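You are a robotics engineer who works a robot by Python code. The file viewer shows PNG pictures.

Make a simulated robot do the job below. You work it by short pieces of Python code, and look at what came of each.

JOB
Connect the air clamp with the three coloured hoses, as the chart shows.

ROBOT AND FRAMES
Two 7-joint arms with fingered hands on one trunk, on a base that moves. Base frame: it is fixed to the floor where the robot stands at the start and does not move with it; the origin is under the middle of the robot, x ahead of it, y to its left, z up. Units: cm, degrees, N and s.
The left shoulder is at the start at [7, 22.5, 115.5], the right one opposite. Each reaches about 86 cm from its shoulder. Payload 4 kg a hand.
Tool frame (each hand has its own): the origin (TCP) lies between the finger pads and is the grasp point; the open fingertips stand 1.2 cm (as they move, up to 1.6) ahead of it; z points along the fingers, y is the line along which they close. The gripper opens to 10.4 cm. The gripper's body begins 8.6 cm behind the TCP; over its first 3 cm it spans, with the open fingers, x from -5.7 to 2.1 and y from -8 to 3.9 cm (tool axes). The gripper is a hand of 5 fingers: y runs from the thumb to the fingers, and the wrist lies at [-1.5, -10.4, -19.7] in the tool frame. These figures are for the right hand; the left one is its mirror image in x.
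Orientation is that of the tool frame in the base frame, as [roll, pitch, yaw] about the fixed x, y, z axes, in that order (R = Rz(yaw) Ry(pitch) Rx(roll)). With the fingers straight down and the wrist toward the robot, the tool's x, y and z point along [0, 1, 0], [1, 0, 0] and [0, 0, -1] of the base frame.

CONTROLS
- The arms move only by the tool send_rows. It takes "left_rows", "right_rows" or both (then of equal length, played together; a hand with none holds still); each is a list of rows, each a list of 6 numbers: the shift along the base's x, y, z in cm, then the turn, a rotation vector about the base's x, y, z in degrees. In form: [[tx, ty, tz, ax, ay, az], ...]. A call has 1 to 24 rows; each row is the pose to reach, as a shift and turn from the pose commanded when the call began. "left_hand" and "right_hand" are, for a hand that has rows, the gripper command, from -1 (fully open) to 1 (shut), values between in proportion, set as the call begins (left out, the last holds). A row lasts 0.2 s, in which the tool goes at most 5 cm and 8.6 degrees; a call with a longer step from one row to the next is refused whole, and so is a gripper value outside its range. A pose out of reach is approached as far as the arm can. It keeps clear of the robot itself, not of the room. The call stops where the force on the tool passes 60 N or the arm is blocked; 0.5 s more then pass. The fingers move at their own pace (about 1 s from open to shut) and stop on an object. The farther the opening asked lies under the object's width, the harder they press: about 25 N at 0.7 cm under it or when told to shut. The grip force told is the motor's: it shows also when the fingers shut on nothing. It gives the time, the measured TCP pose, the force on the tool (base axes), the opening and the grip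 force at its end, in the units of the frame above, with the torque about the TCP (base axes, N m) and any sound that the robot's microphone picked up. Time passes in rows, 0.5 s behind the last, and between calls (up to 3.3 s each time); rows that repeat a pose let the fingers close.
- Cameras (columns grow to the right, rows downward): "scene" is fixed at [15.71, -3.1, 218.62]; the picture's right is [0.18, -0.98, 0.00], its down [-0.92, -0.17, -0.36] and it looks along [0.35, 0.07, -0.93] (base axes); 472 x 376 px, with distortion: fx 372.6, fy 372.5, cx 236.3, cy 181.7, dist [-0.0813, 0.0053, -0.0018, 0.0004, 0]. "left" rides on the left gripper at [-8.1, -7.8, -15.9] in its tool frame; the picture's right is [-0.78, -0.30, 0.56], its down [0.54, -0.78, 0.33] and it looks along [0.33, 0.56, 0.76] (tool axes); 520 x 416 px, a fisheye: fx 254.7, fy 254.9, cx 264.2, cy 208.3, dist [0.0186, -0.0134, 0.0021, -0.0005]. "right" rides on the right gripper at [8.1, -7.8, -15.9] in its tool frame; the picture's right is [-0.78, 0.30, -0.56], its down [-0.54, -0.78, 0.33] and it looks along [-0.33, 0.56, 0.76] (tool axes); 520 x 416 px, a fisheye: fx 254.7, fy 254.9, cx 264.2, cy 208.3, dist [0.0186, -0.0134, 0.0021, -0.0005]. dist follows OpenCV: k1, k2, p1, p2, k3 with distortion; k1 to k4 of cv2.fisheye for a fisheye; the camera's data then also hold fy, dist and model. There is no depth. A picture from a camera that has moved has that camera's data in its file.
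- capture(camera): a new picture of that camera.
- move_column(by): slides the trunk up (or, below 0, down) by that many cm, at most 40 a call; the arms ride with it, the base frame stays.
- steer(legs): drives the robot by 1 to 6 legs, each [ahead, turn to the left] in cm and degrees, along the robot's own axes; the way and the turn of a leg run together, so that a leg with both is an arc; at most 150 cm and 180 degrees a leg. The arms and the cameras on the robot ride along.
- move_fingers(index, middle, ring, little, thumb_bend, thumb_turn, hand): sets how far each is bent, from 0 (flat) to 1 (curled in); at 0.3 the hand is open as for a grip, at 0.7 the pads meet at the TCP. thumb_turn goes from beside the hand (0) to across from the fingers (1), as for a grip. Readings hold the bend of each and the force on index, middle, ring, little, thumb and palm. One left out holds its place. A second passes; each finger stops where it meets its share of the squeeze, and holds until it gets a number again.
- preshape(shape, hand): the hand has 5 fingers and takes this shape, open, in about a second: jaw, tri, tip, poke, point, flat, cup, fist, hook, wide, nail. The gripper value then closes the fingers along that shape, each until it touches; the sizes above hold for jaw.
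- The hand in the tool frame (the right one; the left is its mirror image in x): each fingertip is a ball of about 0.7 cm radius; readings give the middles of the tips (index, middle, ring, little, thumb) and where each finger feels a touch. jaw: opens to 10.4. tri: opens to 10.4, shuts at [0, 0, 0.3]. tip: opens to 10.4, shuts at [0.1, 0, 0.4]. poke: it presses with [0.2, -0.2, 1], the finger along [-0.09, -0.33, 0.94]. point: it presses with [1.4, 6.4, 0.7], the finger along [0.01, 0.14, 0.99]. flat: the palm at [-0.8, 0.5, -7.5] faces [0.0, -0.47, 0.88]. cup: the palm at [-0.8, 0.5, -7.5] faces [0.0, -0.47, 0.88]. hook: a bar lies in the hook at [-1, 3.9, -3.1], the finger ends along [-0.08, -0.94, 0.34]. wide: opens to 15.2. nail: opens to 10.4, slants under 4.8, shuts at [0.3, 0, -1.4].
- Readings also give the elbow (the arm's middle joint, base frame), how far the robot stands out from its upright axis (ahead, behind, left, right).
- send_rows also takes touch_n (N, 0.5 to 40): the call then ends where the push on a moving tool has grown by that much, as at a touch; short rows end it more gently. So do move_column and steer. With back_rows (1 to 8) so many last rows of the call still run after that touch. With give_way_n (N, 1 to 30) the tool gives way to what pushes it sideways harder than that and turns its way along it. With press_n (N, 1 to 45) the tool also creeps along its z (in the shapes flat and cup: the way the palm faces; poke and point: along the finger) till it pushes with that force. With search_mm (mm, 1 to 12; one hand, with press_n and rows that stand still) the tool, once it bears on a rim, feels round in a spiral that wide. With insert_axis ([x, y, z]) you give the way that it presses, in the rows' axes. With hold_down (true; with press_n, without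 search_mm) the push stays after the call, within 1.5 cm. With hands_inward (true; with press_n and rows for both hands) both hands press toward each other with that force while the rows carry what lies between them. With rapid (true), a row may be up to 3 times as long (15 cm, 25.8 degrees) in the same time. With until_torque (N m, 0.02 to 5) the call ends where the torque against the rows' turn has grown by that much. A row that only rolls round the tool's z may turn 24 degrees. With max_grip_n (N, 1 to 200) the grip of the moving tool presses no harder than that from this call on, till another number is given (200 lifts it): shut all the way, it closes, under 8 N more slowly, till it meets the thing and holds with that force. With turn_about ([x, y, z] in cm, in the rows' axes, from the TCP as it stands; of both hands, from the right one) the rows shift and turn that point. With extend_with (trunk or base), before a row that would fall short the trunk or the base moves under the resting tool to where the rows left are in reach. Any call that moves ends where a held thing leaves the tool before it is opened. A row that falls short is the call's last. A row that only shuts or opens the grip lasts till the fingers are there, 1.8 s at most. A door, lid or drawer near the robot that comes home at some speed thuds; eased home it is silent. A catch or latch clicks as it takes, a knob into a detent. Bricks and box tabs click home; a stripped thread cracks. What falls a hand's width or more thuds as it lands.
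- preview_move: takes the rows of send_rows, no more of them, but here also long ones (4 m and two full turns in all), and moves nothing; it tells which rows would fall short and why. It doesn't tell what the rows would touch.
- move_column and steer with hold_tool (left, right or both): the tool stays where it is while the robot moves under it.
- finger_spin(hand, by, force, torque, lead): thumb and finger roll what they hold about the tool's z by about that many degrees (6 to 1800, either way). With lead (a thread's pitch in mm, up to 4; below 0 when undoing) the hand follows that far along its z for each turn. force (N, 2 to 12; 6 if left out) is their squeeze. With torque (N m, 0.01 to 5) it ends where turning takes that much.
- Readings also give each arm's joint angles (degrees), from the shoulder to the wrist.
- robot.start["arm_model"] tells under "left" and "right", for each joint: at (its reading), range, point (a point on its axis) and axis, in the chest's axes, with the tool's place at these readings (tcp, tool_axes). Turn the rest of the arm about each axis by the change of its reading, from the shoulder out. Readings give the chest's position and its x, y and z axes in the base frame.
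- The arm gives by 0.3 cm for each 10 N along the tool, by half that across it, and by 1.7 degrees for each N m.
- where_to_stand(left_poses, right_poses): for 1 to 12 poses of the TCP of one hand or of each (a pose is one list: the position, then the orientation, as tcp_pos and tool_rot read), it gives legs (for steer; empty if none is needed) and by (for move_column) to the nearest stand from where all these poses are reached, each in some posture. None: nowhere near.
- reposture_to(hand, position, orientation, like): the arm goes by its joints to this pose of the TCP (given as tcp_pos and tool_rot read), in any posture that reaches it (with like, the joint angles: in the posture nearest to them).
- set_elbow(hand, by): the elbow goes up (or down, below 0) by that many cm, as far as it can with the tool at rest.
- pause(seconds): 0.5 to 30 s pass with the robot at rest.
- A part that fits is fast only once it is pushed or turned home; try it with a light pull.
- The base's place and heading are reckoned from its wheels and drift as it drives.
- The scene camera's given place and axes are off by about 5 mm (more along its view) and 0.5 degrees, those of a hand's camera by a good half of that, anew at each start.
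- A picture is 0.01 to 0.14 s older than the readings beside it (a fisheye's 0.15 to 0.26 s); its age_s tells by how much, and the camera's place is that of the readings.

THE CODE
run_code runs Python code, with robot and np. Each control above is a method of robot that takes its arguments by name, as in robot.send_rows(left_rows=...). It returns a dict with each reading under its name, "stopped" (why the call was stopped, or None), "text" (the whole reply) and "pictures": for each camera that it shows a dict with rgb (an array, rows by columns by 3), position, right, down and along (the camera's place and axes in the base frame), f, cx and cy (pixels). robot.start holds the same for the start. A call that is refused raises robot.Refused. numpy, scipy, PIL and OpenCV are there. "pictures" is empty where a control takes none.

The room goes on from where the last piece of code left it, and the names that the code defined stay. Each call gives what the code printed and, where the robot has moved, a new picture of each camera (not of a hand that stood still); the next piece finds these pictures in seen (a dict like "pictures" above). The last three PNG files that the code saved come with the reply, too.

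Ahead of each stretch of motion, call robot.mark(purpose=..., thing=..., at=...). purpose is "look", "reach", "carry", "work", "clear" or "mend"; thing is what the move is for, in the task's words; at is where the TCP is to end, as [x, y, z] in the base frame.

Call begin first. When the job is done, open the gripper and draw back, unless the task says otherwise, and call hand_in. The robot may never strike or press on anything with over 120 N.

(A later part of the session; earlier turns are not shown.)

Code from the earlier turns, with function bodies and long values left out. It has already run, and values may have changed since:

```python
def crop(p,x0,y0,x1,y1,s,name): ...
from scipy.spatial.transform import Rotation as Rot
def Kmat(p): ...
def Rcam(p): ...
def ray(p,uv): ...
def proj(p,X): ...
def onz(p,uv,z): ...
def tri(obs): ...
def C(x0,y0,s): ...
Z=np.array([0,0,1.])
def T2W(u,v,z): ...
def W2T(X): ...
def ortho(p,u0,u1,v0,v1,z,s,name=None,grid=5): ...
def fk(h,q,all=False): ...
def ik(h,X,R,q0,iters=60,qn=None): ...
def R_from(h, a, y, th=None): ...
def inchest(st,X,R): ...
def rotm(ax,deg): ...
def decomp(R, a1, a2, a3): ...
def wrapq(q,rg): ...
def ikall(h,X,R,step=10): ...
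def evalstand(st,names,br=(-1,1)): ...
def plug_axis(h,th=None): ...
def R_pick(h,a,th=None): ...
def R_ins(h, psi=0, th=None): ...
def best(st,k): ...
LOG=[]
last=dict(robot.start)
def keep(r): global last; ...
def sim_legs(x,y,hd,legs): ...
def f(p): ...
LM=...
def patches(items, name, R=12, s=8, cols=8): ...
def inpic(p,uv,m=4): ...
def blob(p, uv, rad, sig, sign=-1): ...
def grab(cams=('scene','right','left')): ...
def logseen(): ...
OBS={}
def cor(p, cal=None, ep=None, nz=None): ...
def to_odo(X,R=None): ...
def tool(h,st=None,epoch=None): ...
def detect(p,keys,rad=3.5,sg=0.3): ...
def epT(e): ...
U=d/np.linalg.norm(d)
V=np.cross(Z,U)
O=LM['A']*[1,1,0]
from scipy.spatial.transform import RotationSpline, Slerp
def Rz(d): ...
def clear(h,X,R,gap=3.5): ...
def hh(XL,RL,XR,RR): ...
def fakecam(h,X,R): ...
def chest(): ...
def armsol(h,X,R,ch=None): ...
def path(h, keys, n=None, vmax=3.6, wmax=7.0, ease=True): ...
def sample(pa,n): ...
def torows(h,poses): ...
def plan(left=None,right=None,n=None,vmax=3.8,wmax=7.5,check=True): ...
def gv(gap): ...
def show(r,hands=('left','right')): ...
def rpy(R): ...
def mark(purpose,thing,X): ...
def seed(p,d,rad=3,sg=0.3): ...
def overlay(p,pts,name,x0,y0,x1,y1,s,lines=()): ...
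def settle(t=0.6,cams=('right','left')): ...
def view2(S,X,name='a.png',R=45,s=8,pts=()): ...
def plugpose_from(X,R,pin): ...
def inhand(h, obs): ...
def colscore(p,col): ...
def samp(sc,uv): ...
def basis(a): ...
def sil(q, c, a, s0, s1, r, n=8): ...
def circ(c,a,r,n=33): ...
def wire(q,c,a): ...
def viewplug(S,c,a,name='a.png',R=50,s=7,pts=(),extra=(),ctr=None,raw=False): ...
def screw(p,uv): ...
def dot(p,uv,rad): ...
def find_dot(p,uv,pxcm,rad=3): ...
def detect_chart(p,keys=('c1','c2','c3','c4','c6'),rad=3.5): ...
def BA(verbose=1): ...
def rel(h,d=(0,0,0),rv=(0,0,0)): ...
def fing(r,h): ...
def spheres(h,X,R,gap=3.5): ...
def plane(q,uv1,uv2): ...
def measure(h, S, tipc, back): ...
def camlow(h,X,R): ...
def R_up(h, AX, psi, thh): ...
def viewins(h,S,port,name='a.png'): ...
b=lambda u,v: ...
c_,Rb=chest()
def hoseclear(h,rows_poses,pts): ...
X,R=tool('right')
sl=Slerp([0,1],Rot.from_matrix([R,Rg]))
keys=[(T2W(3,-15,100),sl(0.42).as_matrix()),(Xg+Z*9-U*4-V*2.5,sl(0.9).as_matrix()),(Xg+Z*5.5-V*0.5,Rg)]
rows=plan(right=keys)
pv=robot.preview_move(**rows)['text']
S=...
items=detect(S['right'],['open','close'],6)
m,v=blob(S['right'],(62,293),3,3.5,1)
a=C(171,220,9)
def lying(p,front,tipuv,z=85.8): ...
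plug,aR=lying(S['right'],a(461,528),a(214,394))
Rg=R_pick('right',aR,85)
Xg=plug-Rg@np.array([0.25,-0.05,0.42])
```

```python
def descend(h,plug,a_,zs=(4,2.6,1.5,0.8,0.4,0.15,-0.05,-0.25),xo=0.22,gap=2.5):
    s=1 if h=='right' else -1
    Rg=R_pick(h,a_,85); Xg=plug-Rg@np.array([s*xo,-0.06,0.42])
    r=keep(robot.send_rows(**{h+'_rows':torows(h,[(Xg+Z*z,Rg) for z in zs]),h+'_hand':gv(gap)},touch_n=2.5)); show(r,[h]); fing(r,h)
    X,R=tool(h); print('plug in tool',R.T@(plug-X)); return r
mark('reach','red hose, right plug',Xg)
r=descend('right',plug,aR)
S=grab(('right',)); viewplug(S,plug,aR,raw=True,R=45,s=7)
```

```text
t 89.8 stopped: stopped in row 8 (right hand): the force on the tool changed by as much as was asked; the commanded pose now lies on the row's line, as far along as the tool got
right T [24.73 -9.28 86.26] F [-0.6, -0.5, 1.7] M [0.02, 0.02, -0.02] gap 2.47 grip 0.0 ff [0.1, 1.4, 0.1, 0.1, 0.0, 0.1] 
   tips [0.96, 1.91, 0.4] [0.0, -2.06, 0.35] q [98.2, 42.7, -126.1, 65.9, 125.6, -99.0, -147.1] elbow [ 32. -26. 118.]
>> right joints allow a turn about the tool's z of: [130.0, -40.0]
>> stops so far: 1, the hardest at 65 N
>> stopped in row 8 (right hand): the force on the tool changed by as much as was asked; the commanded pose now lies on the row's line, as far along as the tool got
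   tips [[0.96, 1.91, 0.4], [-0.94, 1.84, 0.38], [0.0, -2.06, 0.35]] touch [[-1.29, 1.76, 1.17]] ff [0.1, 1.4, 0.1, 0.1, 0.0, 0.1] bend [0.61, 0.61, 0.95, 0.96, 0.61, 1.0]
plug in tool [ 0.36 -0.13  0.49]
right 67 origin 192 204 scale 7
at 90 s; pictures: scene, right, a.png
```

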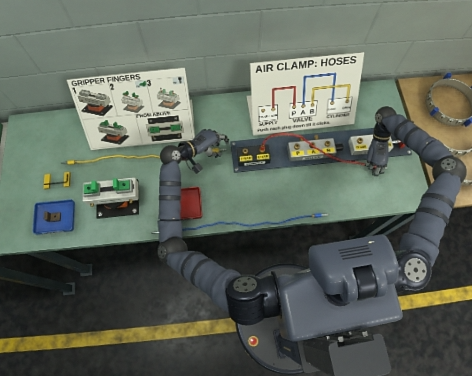

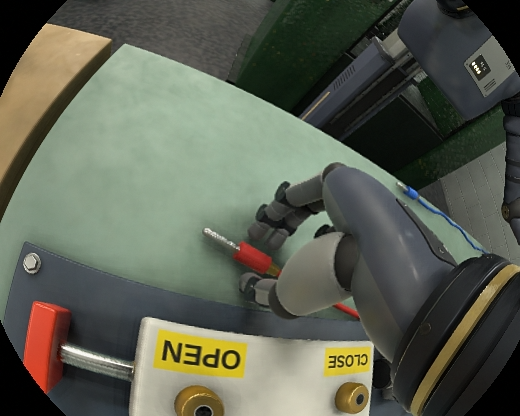

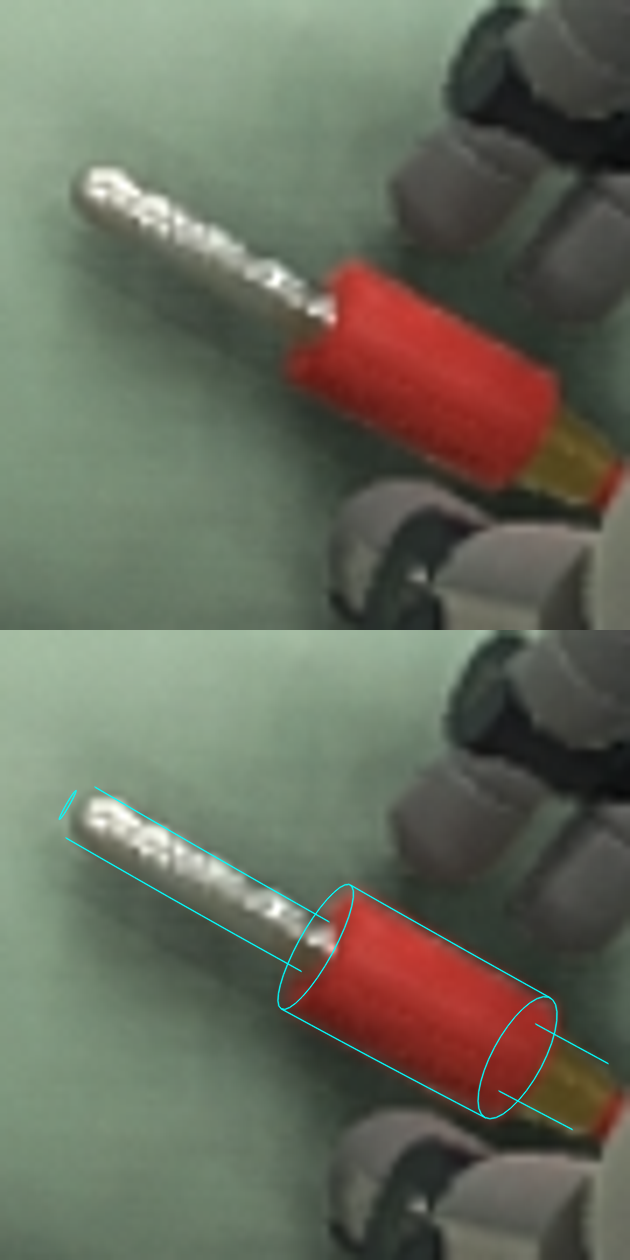

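```python
def close3(h):
    r=keep(robot.send_rows(**{h+'_rows':[[0]*6],h+'_hand':1},max_grip_n=6)); 
    r=keep(robot.send_rows(**{h+'_rows':[[0]*6],h+'_hand':1},max_grip_n=14)); show(r,[h]); fing(r,h); return r
r=close3('right')
S=grab(('right',)); viewplug(S,plug,aR,raw=True,R=45,s=7)
TIP=np.array([4.62,0.03,0.68]); AX=np.array([0.998,0.02,0.06]); AX/=np.linalg.norm(AX)
port=LM['P']; Ri=R_up('right',AX,0,83.5); hov=port+Z*1.2-Ri@TIP
X,R=tool('right')
keys=[(X+Z*4.5-V*0.5,R),(T2W(17,-9,98),R_ins('right',45,25)),(T2W(3,-6,100),R_ins('right',12,50)),(T2W(-5.5,-1.2,99),R_ins('right',0,74)),(hov,Ri)]
rows=plan(right=keys,vmax=3.0,wmax=6.8); print(robot.preview_move(**rows)['text'])
```

```text
t 91.6 stopped: None
right T [24.7  -9.23 86.27] F [0.1, 0.2, 2.7] M [-0.01, 0.01, -0.01] gap 0.95 grip 14.3 ff [6.2, 7.1, 0.0, 0.0, 12.9, 0.0] 
   tips [0.78, 1.36, 0.39] [0.02, -1.17, 0.27] q [98.2, 42.6, -126.0, 65.8, 125.6, -99.1, -147.1] elbow [ 32. -26. 118.]
>> right joints allow a turn about the tool's z of: [130.0, -40.0]
>> stops so far: 1, the hardest at 65 N
   tips [[0.78, 1.36, 0.39], [-0.75, 1.2, 0.37], [0.02, -1.17, 0.27]] touch [[0.75, 0.83, 0.46], [-0.8, 0.83, 0.45], [0.03, -0.7, 0.36]] ff [6.2, 7.1, 0.0, 0.0, 12.9, 0.0] bend [0.65, 0.66, 1.0, 1.0, 0.67, 1.0]
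right 68 origin 192 203 scale 7
right clear {'table': (1.4, 1), 'plate': (0.6, 7), 'cyl': (1.2, 8), 'valve': (5.0, 0)}
n 21 hand-hand 20.6
every row is in reach
right fingertips at the last pose, as now bent (base frame): [[81.9, -12.7, 96.2], [82.1, -12.8, 97.8], [76.5, -16.4, 100.3], [76.1, -16.7, 101.4], [82.7, -15.1, 97.0]]
at 92 s; pictures: scene, right, a.png
```

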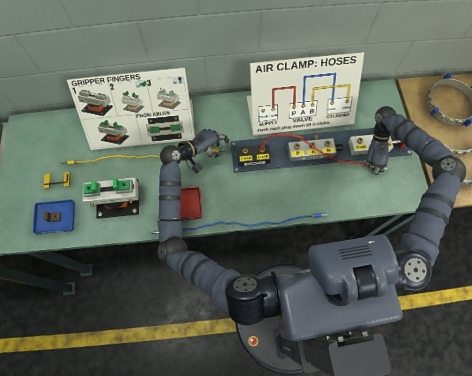

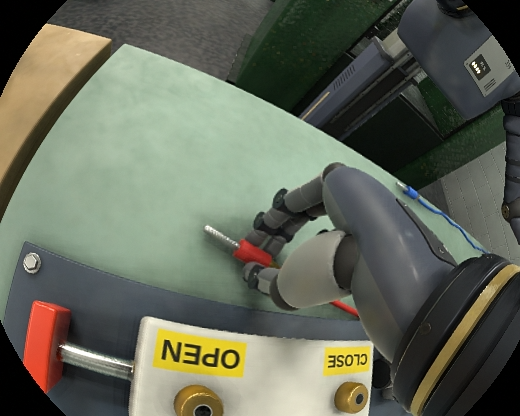

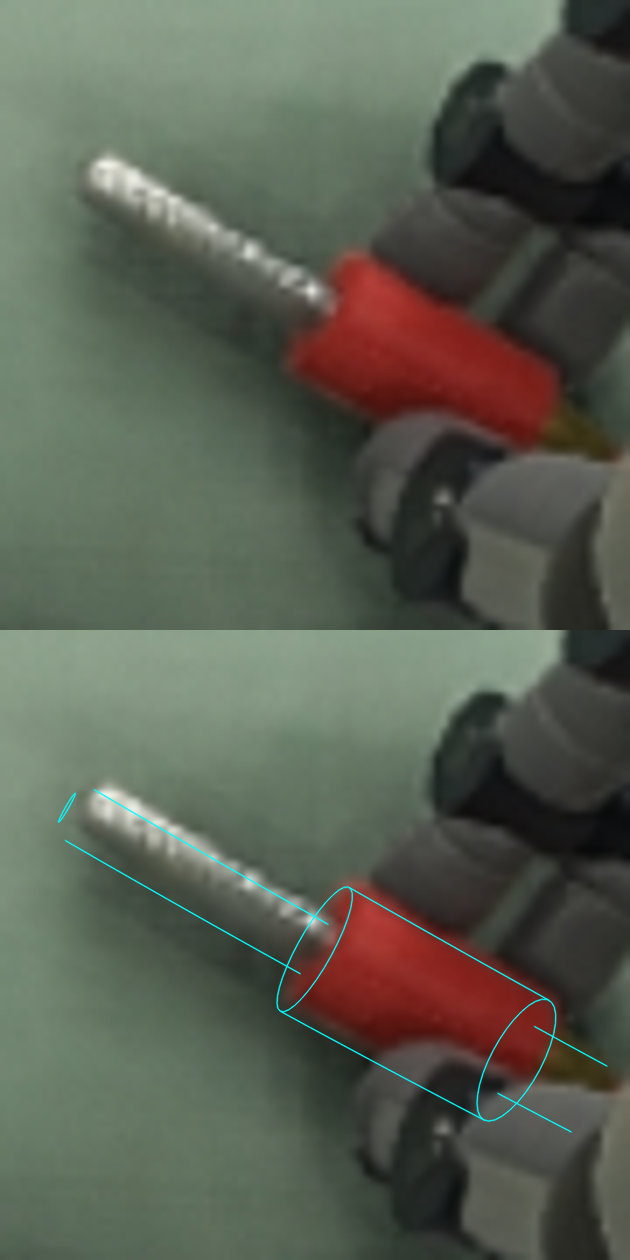

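```python
mark('carry','red hose plug to port P',hov)
r=keep(robot.send_rows(**rows)); show(r,['right']); fing(r,'right')
S=settle(1.0,('scene','right','left')); fing(last,'right')
S2={h:S[h] for h in ('right','left')}
it=detect(S['left'],['2bar'],3)+detect_chart(S['left'],('c1','c2'),rad=2)+detect_chart(S['right'],rad=3); BA(1)
viewins('right',S2,port)
crop(S['left'],240,0,520,240,4,'b.png')
```

```text
t 96.6 stopped: None
right T [-5.85  0.01 97.23] F [-0.5, 0.2, -0.7] M [-0.02, 0.01, 0.02] gap 0.91 grip 14.1 ff [5.7, 6.6, 0.1, 0.0, 12.2, 0.1] 
   tips [0.86, 1.2, 0.4] [0.02, -1.17, 0.27] q [61.8, 46.5, -84.9, 116.9, -21.6, -36.4, 4.4] elbow [ 34. -29. 105.]
>> right joints allow a turn about the tool's z of: [160.0, -200.0]
>> stops so far: 1, the hardest at 65 N
   tips [[0.86, 1.2, 0.4], [-0.75, 1.2, 0.37], [0.02, -1.17, 0.27]] touch [[0.89, 0.82, 0.35], [-0.66, 0.77, 0.54], [0.06, -0.71, 0.43]] ff [5.7, 6.6, 0.1, 0.0, 12.2, 0.1] bend [0.66, 0.66, 1.0, 1.0, 0.67, 1.0]
   tips [[0.86, 1.2, 0.4], [-0.75, 1.2, 0.37], [0.02, -1.17, 0.27]] touch [[0.83, 0.84, 0.37], [-0.72, 0.76, 0.5], [0.05, -0.72, 0.42]] ff [5.7, 6.5, 0.1, 0.0, 12.3, 0.1] bend [0.66, 0.66, 1.0, 1.0, 0.67, 1.0]
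ep [ 0.47 -0.46 -0.73]
65 right 3 rms 0.08 max 0.13 close [ 0.02 -0.02  0.02  0.05  0.01 -0.02]
70 right 5 rms 0.27 max 0.52 c2 [-0.05 -0.02  0.01  0.03 -0.08  0.07]
71 left 3 rms 0.17 max 0.30 c1 [-0.    0.   -0.01  0.01 -0.01  0.  ]
right 70 origin 169 192 scale 10
left 71 origin 343 91 scale 10
at 98 s; pictures: scene, right, a.png, b.png
```

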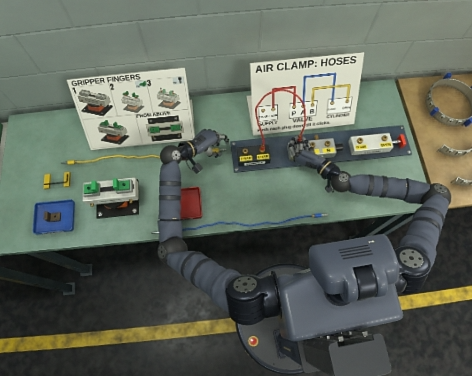

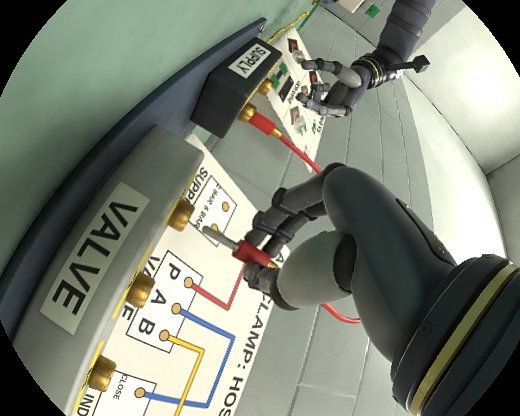

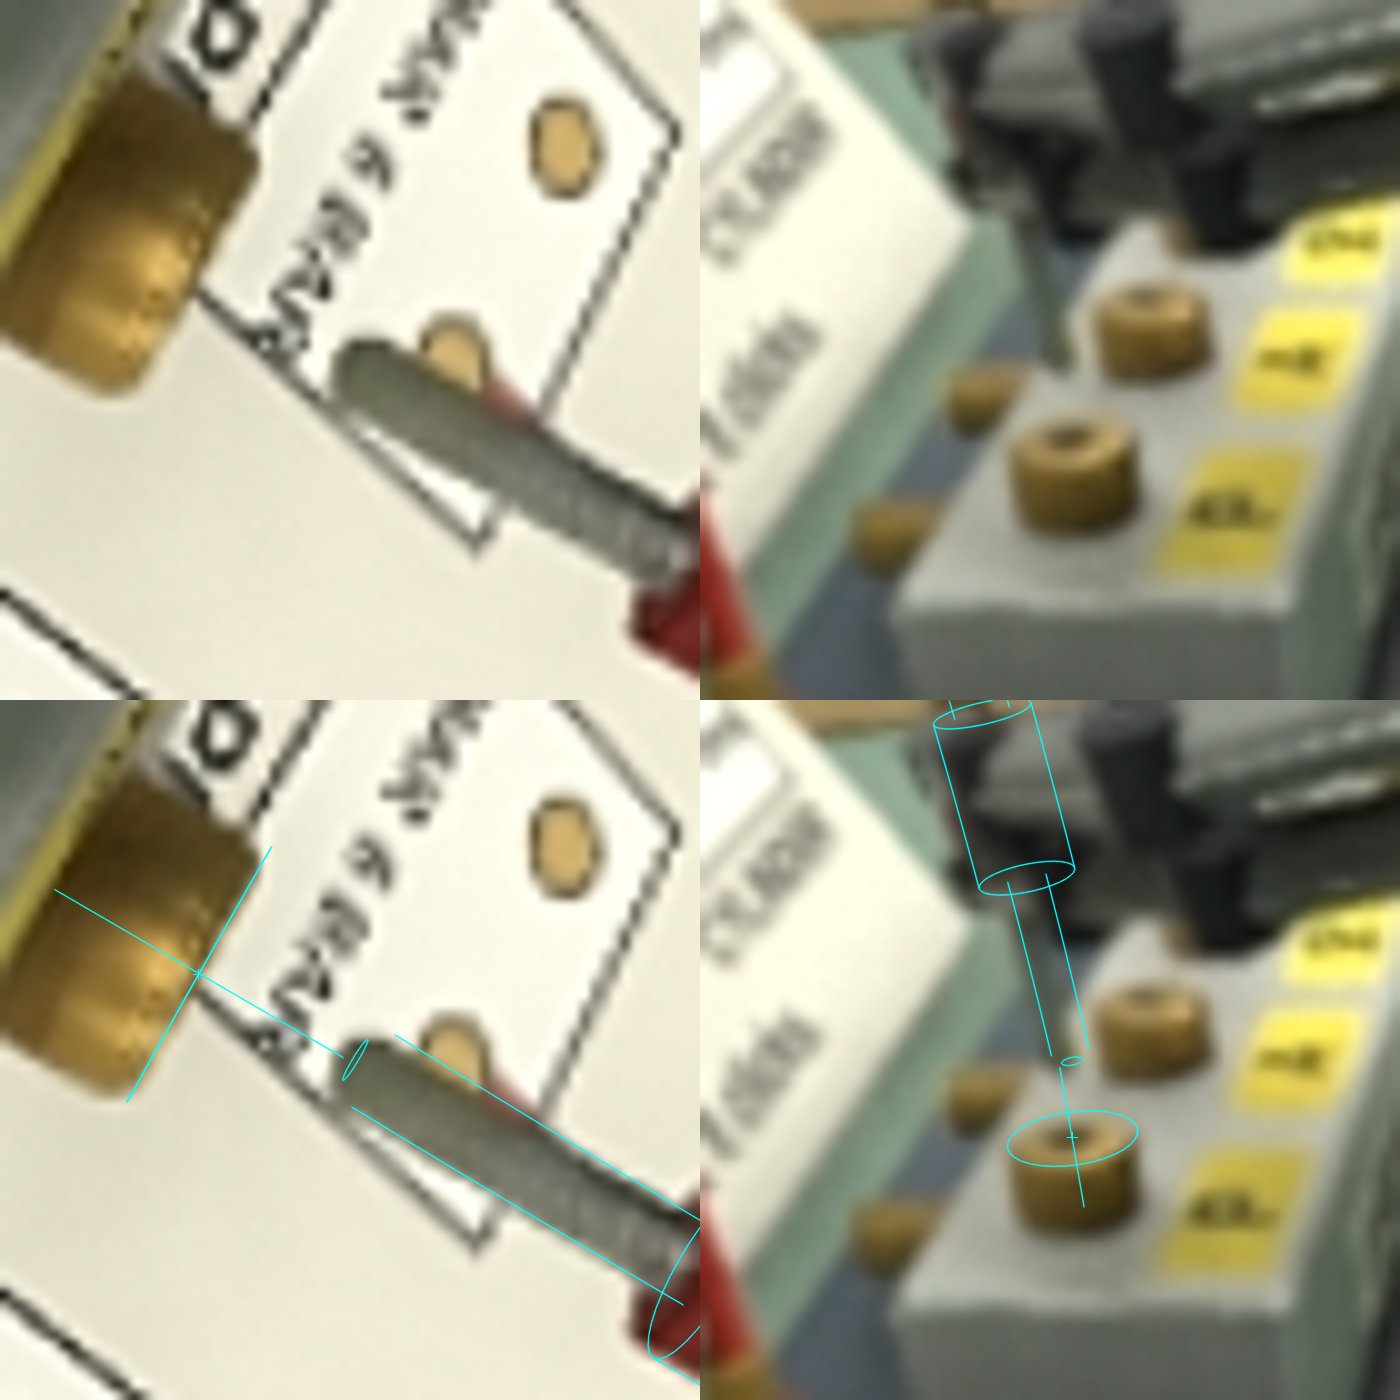

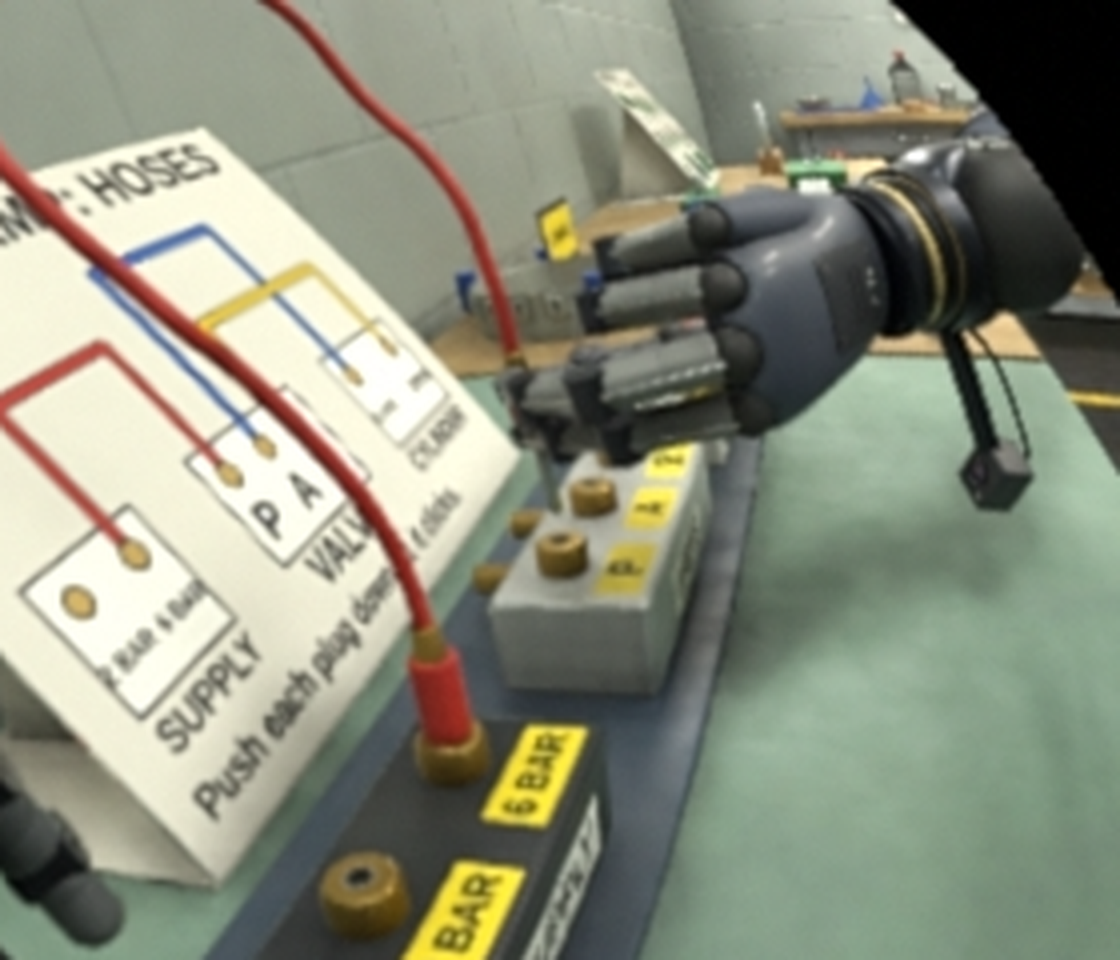

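```python
OBS.pop((70,'c2'),None)
a=C(169,192,10); b=lambda u,v:C(343,91,10)(u-700,v)
OBS[70,'P']=(np.array(a(193,270)),0.4); detect(S['left'],['P','A'],2); BA(1); port=LM['P']
Xp,e=tri([(cor(S['right']),a(193,270)),(cor(S['left']),b(1071,439))]); print('port',W2T(Xp),W2T(port),e)
tip,a_,TIP,AX=measure('right',S2,{'right':a(370,375),'left':b(1059,355)},{'right':a(667,545),'left':b(1020,215)})
print('offset',W2T(tip)-W2T(Xp))
def feed(h,tip,Xp,depth=1.2):
    off=-(tip-Xp)*[1,1,0]; H=tip[2]-Xp[2]; tot=H+depth
    ds=np.concatenate([[min(0.3,H*0.4)],np.linspace(max(H-0.3,0.45),tot,6)])
    r=keep(robot.send_rows(**{h+'_rows':[rel(h,off-Z*d) for d in ds]},touch_n=5)); show(r,[h]); fing(r,h)
    X,R=tool(h); print('tip',W2T(X+R@TIP)-W2T(Xp),'cam',camlow(h,X,R)); return r
if np.linalg.norm((tip-Xp)[:2])<0.5:
    mark('work','red hose plug into port P',tool('right')[0]-Z*4.1)
    r=feed('right',tip,Xp)
    S2=grab(('right','left')); viewins('right',S2,port)
```

```text
ep [ 0.47 -0.46 -0.74]
65 right 3 rms 0.08 max 0.14 close [ 0.01 -0.02  0.02  0.05  0.01 -0.02]
70 right 5 rms 0.20 max 0.30 P [-0.03 -0.    0.01  0.05 -0.06  0.09]
71 left 5 rms 0.16 max 0.42 c1 [-0.01  0.01 -0.02  0.02  0.01  0.03]
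port [-5.9   0.33 91.25] [-5.9   0.35 91.27] [-0.03 -0.04 -0.02 -0.12]
tip T [-5.86  0.26 92.41] res [-0.14 -0.17 -0.06 -0.46] lean (U,V) deg [ 1.34 -4.23] tool tip [4.73 0.04 0.81] tool axis [ 1.   -0.01  0.04] theta 87.6
offset [ 0.04 -0.07  1.16]
t 100.1 stopped: stopped in row 7 (right hand): the force on the tool changed by as much as was asked; the commanded pose now lies on the row's line, as far along as the tool got
right T [-5.97  0.16 95.11] F [-0.5, -1.5, 2.7] M [0.02, -0.01, 0.0] gap 0.9 grip 13.9 ff [5.7, 7.2, 0.1, 0.0, 13.8, 0.0] 
   tips [0.86, 1.2, 0.4] [0.02, -1.17, 0.27] q [59.7, 45.7, -85.6, 114.9, -26.7, -35.5, 7.6] elbow [ 33. -29. 104.]
>> right joints allow a turn about the tool's z of: [160.0, -200.0]
>> stops so far: 1, the hardest at 65 N
>> stopped in row 7 (right hand): the force on the tool changed by as much as was asked; the commanded pose now lies on the row's line, as far along as the tool got
   tips [[0.86, 1.2, 0.4], [-0.92, 1.2, 0.41], [0.02, -1.17, 0.27]] touch [[1.0, 0.73, 0.41], [-0.83, 0.81, 0.55], [0.1, -0.75, 0.43]] ff [5.7, 7.2, 0.1, 0.0, 13.8, 0.0] bend [0.67, 0.66, 1.0, 1.0, 0.67, 1.0]
tip [-0.07  0.13 -0.93] cam 86.92996721023539
right 72 origin 194 208 scale 10
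left 73 origin 342 91 scale 10
at 100 s; pictures: scene, right, a.png
```

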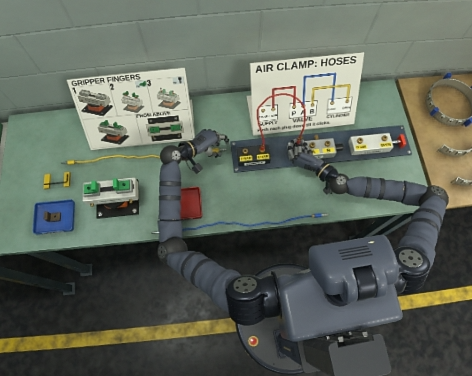

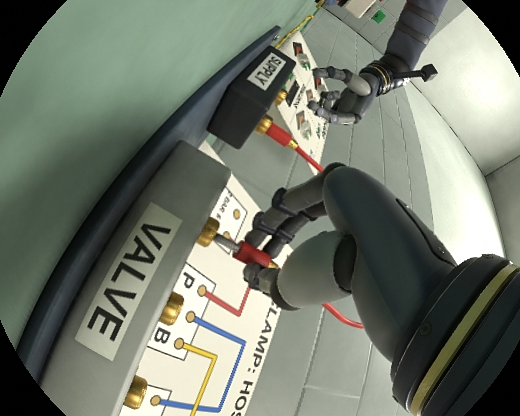

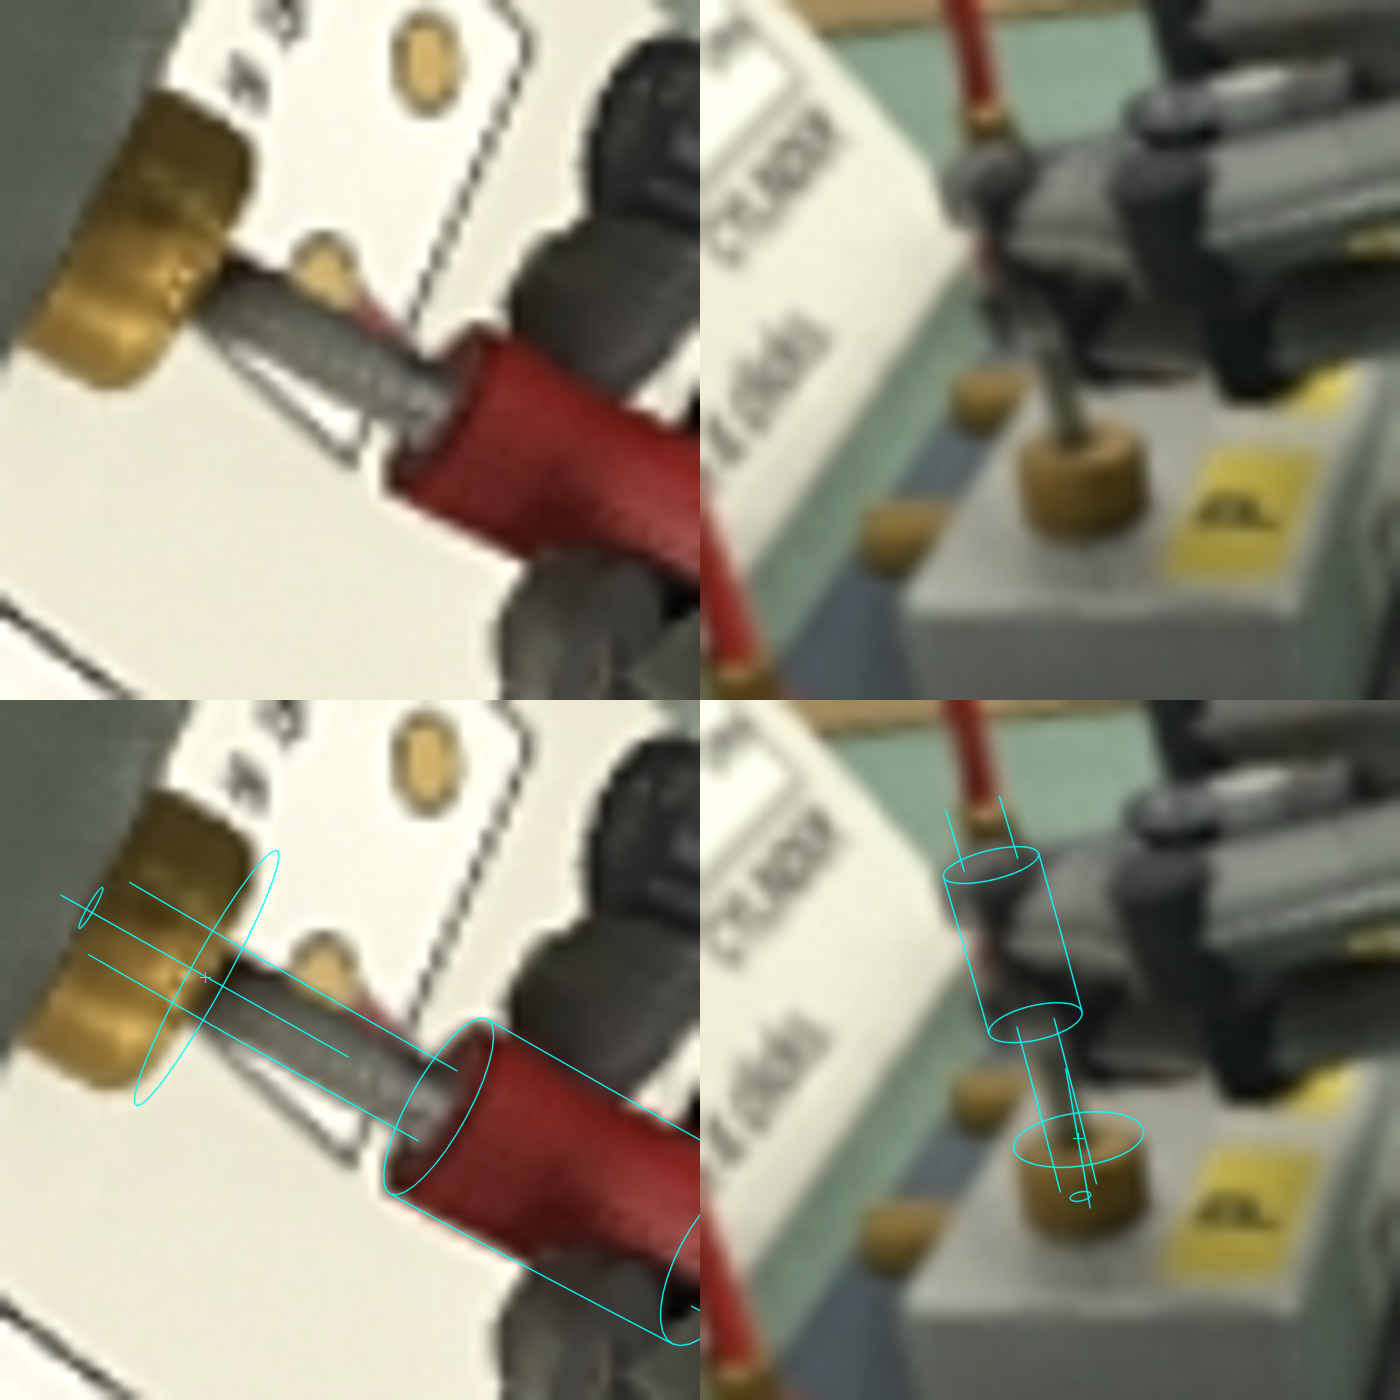

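```python
def presshome(h,Xp,pitch=1.5,F=22,n=10):
    X,R=tool(h); c=X+R@(TIP-AX*4.3); off=-(c-Xp)*[1,1,0]*0.85; print('centring',W2T(O+off)[:2])
    yh=np.cross(R[:,2],Z); yh/=np.linalg.norm(yh)
    rows=[rel(h,off*min(1,(i+1)/3),-yh*pitch*min(1,(i+1)/4)) for i in range(n)]
    r=keep(robot.send_rows(**{h+'_rows':rows,h+'_hand':1},max_grip_n=21,press_n=F,insert_axis=[0,0,-1])); show(r,[h]); fing(r,h)
    X,R=tool(h); print('mean',r.get(h+'_mean force'),'tip',W2T(X+R@TIP)-W2T(Xp),'cam',camlow(h,X,R),'pitch',np.degrees(np.arccos(-R[2,2]))); return r
X,R=tool('right'); yh=np.cross(R[:,2],Z); print(np.degrees(np.arccos(-(rotm(-yh,1.5)@R)[2,2])),np.degrees(np.arccos(-R[2,2])))
r=presshome('right',Xp)
S2=grab(('right','left')); viewins('right',S2,port)
```

```text
82.21780516918895 83.71780516918895
centring [ 0.14 -0.35]
t 102.8 stopped: None
right T [-6.05 -0.87 92.41] F [-9.9, -4.7, 15.1] M [0.09, -0.04, 0.0] gap 0.87 grip 4.7 ff [12.2, 1.4, 0.0, 0.1, 6.5, 0.0] 
   tips [0.72, 0.53, 0.09] [-0.31, -0.56, 0.07] q [55.3, 45.2, -84.8, 113.5, -30.9, -34.9, 9.2] elbow [ 33. -30. 102.]
>> right joints allow a turn about the tool's z of: [160.0, -190.0]
>> stops so far: 1, the hardest at 65 N
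   tips [[0.72, 0.53, 0.09], [-0.83, 0.87, 0.29], [-0.31, -0.56, 0.07]] touch [[1.13, 0.69, 0.86], [-0.72, 0.64, 0.77], [-0.55, -0.5, 0.64]] ff [12.2, 1.4, 0.0, 0.1, 6.5, 0.0] bend [0.72, 0.69, 0.99, 0.99, 0.68, 1.0]
mean [-7.46, -3.72, 10.09] tip [-0.13 -0.99 -3.64] cam 84.57587313429978 pitch 82.73020650217207
right 74 origin 220 227 scale 10
left 75 origin 339 93 scale 10
at 103 s; pictures: scene, right, a.png
```

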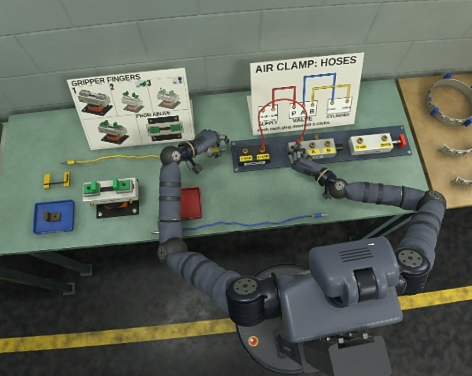

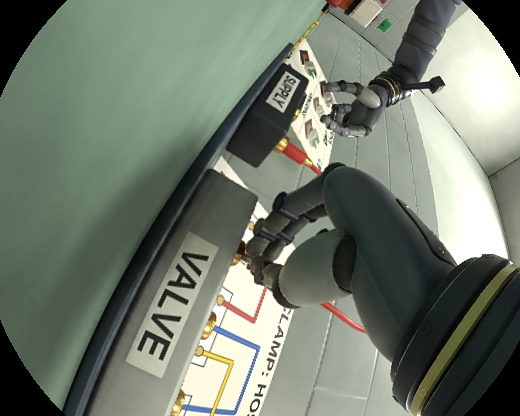

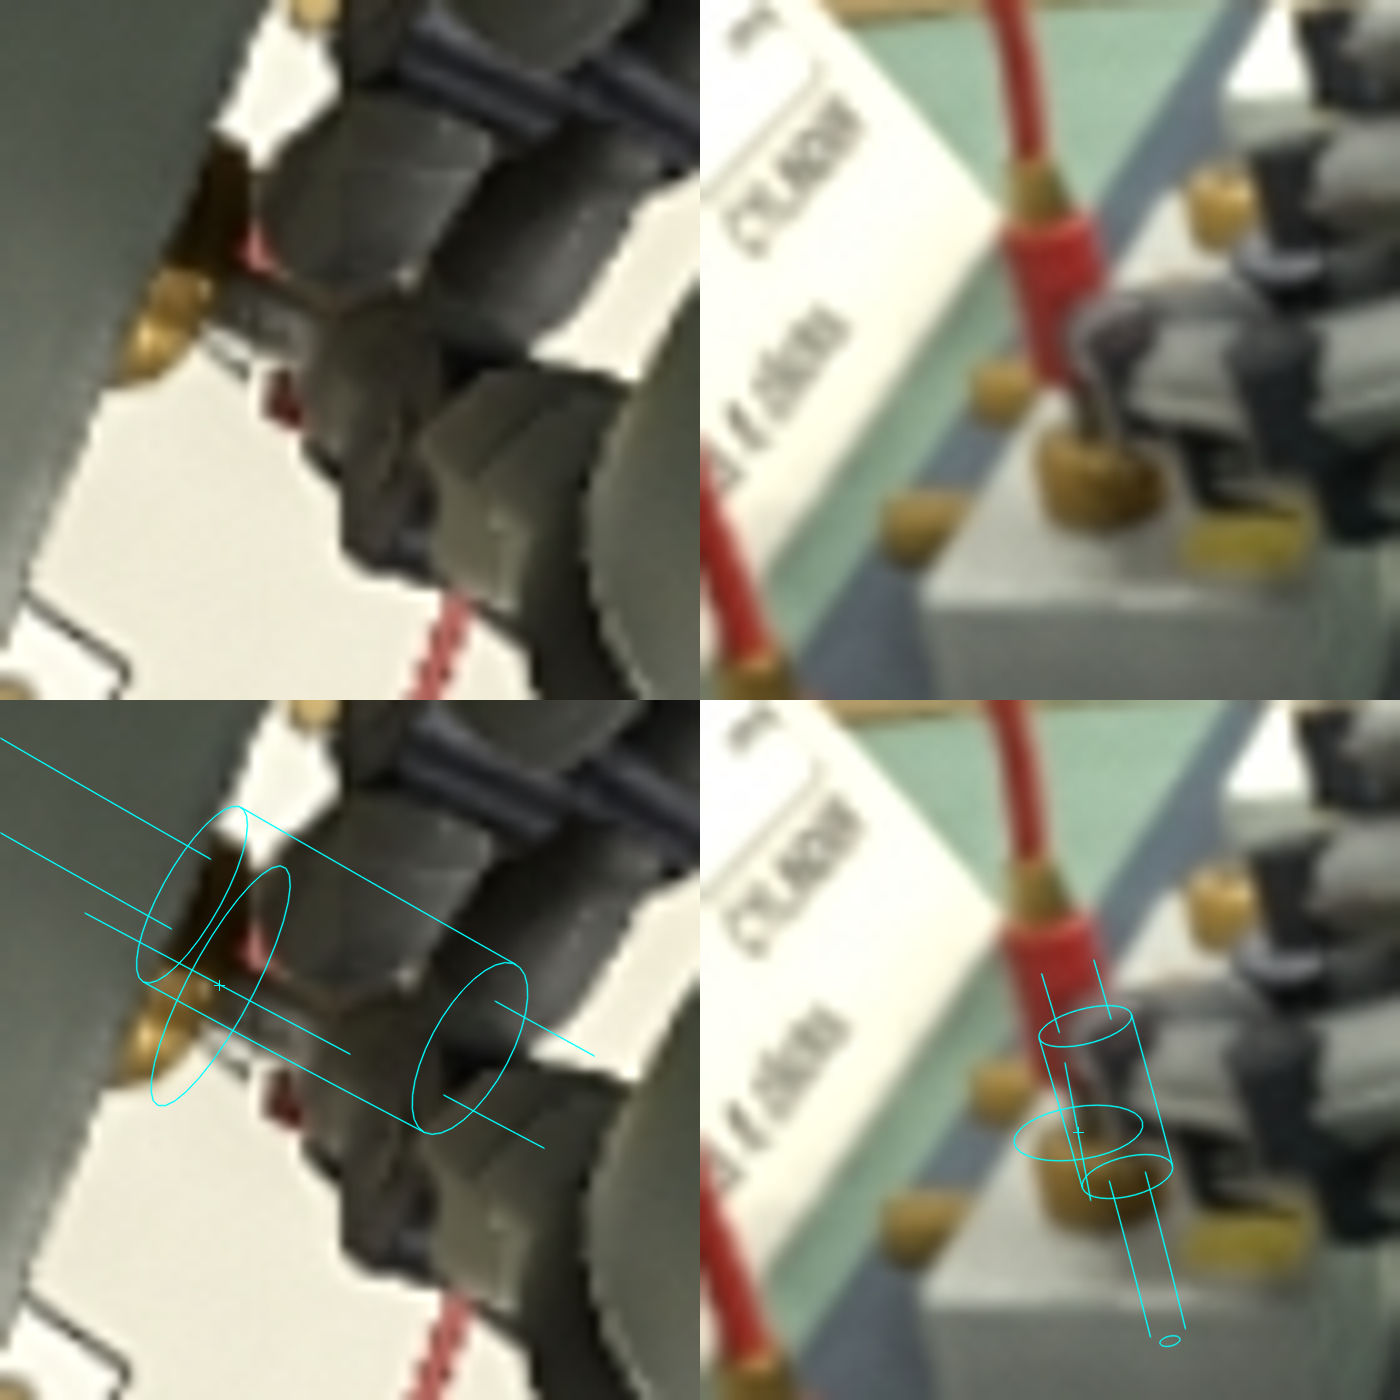

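```python
mark('mend','red plug in port P, grip it anew',tool('right')[0]+Z*1.6+V*0.8)
r=keep(robot.send_rows(right_rows=[rel('right',Z*d) for d in (0.9,1.2,1.3,1.8,2.4,2.7)],right_hand=gv(3.0),max_grip_n=200)); show(r,['right']); fing(r,'right')
S2=settle(0.6)
it=detect(S2['left'],['2bar'],3)+detect_chart(S2['left'],('c1','c2'),rad=2)+detect_chart(S2['right'],('c3','c4','c6'),rad=3); BA(1); port=LM['P']
viewplug(S2,port+Z*2.3,-Z,R=35,s=10,raw=True,ctr=port+Z*2,pts=[port])
X,R=tool('right'); print(R.T@(port+Z*2.3-X),np.degrees(np.arccos(-R[2,2])))
```

```text
t 104.4 stopped: None
right T [-5.89 -0.18 94.22] F [0.4, 1.2, -0.2] M [-0.01, 0.0, 0.01] gap 2.87 grip 0.0 ff [0.1, 0.0, 0.0, 0.0, 0.0, 0.1] 
   tips [0.8, 2.22, 0.43] [-0.03, -2.31, 0.26] q [59.4, 45.8, -85.6, 115.0, -24.4, -35.7, 6.2] elbow [ 33. -30. 103.]
>> right joints allow a turn about the tool's z of: [160.0, -200.0]
>> stops so far: 1, the hardest at 65 N
   tips [[0.8, 2.22, 0.43], [-0.93, 2.24, 0.37], [-0.03, -2.31, 0.26]] touch [] ff [0.1, 0.0, 0.0, 0.0, 0.0, 0.1] bend [0.58, 0.58, 0.95, 0.96, 0.58, 1.0]
ep [ 0.47 -0.45 -0.73]
71 left 5 rms 0.16 max 0.40 c1 [-0.    0.01 -0.02  0.02  0.03  0.04]
76 right 3 rms 0.10 max 0.12 c3 [ 0.03 -0.02  0.02  0.05  0.07 -0.02]
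77 left 3 rms 0.15 max 0.25 c2 [-0.04  0.    0.01 -0.03 -0.08 -0.01]
right 76 origin 211 217 scale 10
left 77 origin 342 87 scale 10
[0.57 0.01 0.62] 81.94616800894651
at 105 s; pictures: scene, right, left, a.png
```

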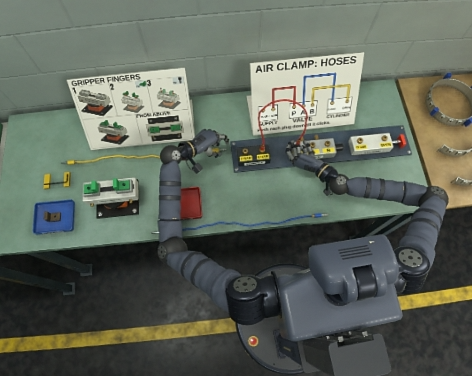

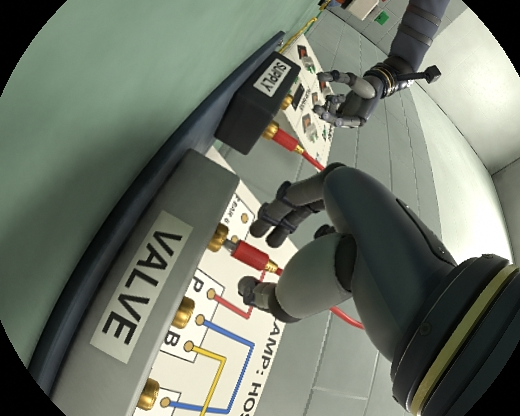

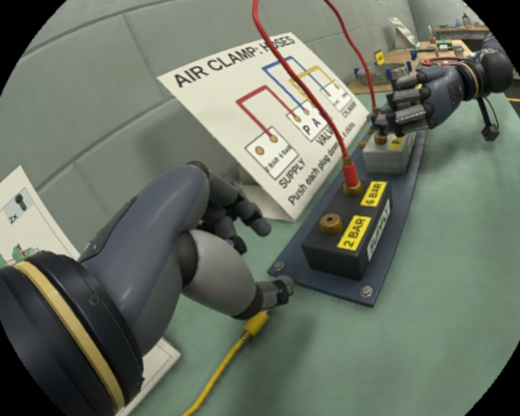

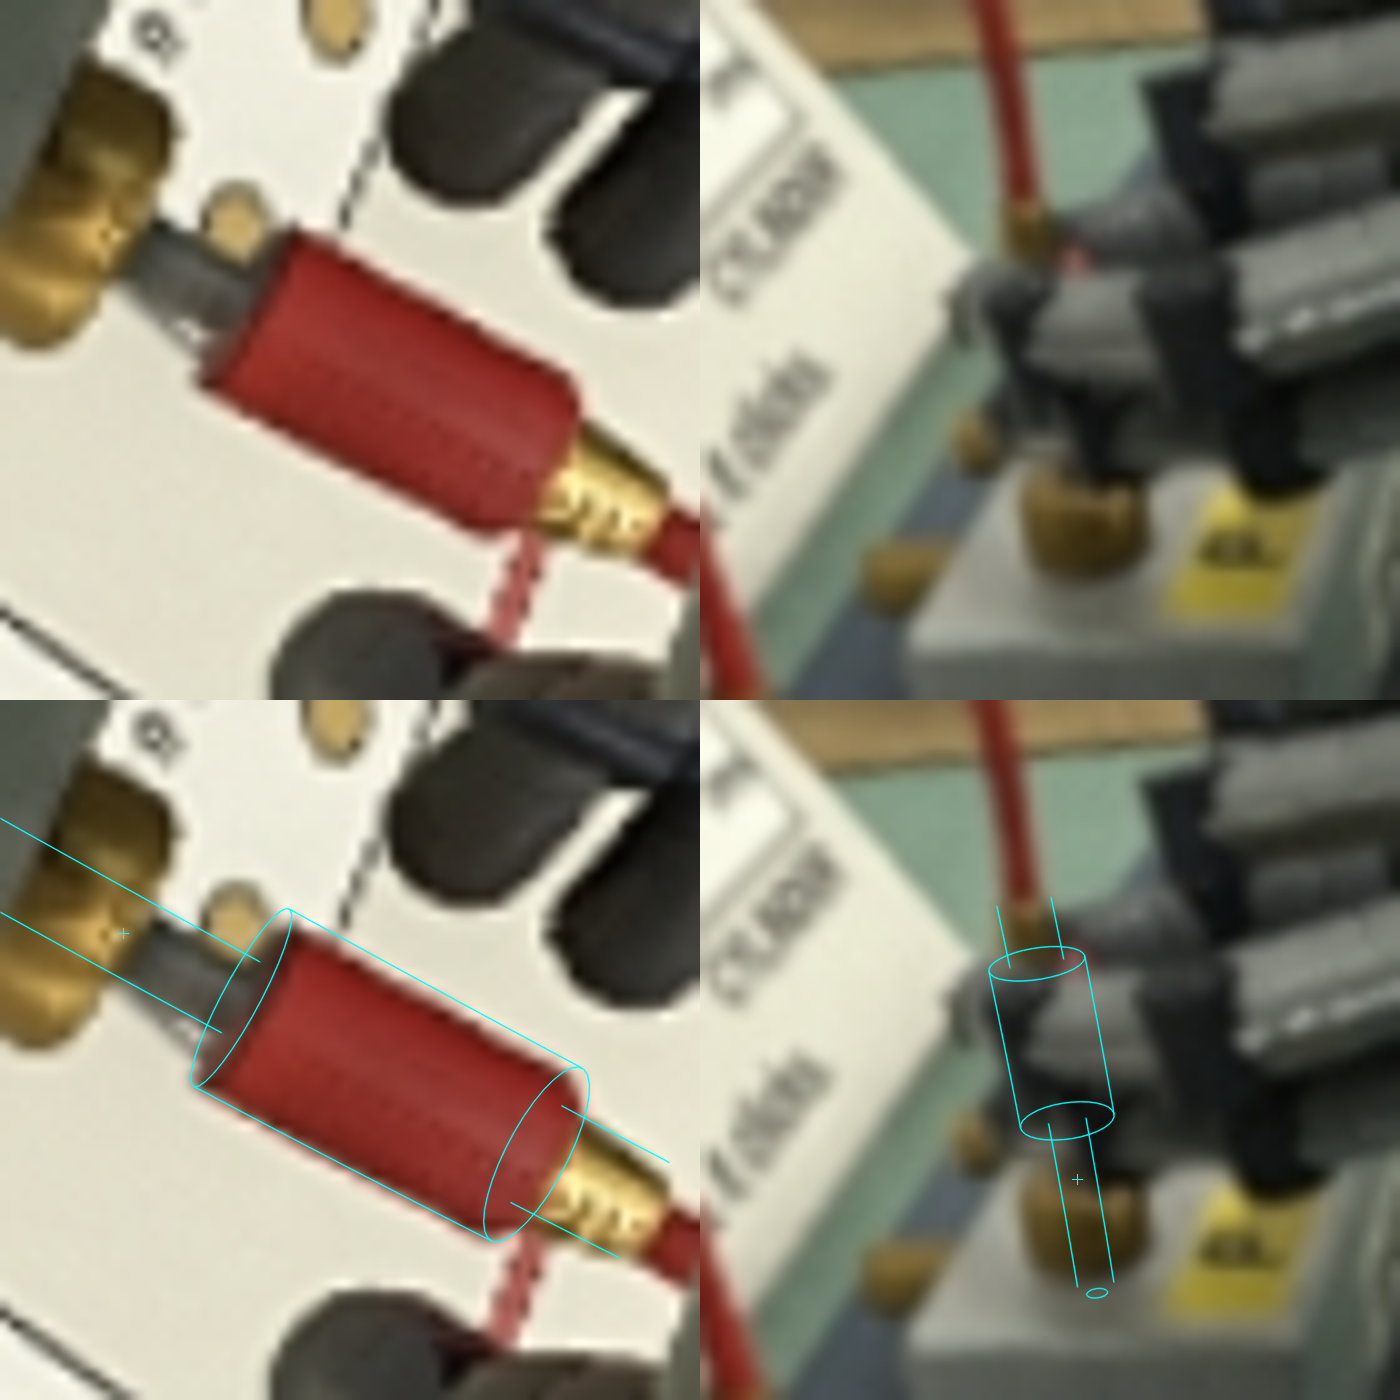

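```python
X,R=tool('right'); c=port+Z*2.3+V*0.08+U*0.03
R_=R_ins('right',0,84); X_=c-R_@np.array([0.38,-0.02,0.2]); print(W2T(X_)-W2T(X))
r=keep(robot.send_rows(right_rows=torows('right',[(X_,R_)]*2),right_hand=gv(2.4)))
r=keep(robot.send_rows(right_rows=[[0]*6],right_hand=1,max_grip_n=18)); show(r,['right']); fing(r,'right')
S2=grab(('right','left')); viewplug(S2,c,-Z,R=35,s=10,raw=True,ctr=port+Z*2,pts=[port])
```

```text
[ 0.01  0.46 -0.26]
t 107.3 stopped: None
right T [-5.94  0.29 93.91] F [-0.2, 0.8, 0.0] M [-0.01, 0.0, 0.04] gap 0.98 grip 18.1 ff [8.6, 7.1, 0.0, 0.0, 15.5, 0.0] 
   tips [0.81, 1.05, 0.39] [0.04, -1.4, 0.18] q [56.4, 44.9, -83.6, 113.4, -29.7, -34.9, 8.6] elbow [ 33. -30. 102.]
>> right joints allow a turn about the tool's z of: [160.0, -200.0]
>> stops so far: 1, the hardest at 65 N
   tips [[0.81, 1.05, 0.39], [-0.95, 0.93, 0.3], [0.04, -1.4, 0.18]] touch [[0.73, 0.62, 0.39], [-0.78, 0.61, 0.2], [0.05, -0.86, 0.21]] ff [8.6, 7.1, 0.0, 0.0, 15.5, 0.0] bend [0.67, 0.68, 0.98, 0.99, 0.64, 1.0]
right 78 origin 217 219 scale 10
left 79 origin 341 87 scale 10
at 107 s; pictures: scene, right, a.png
```

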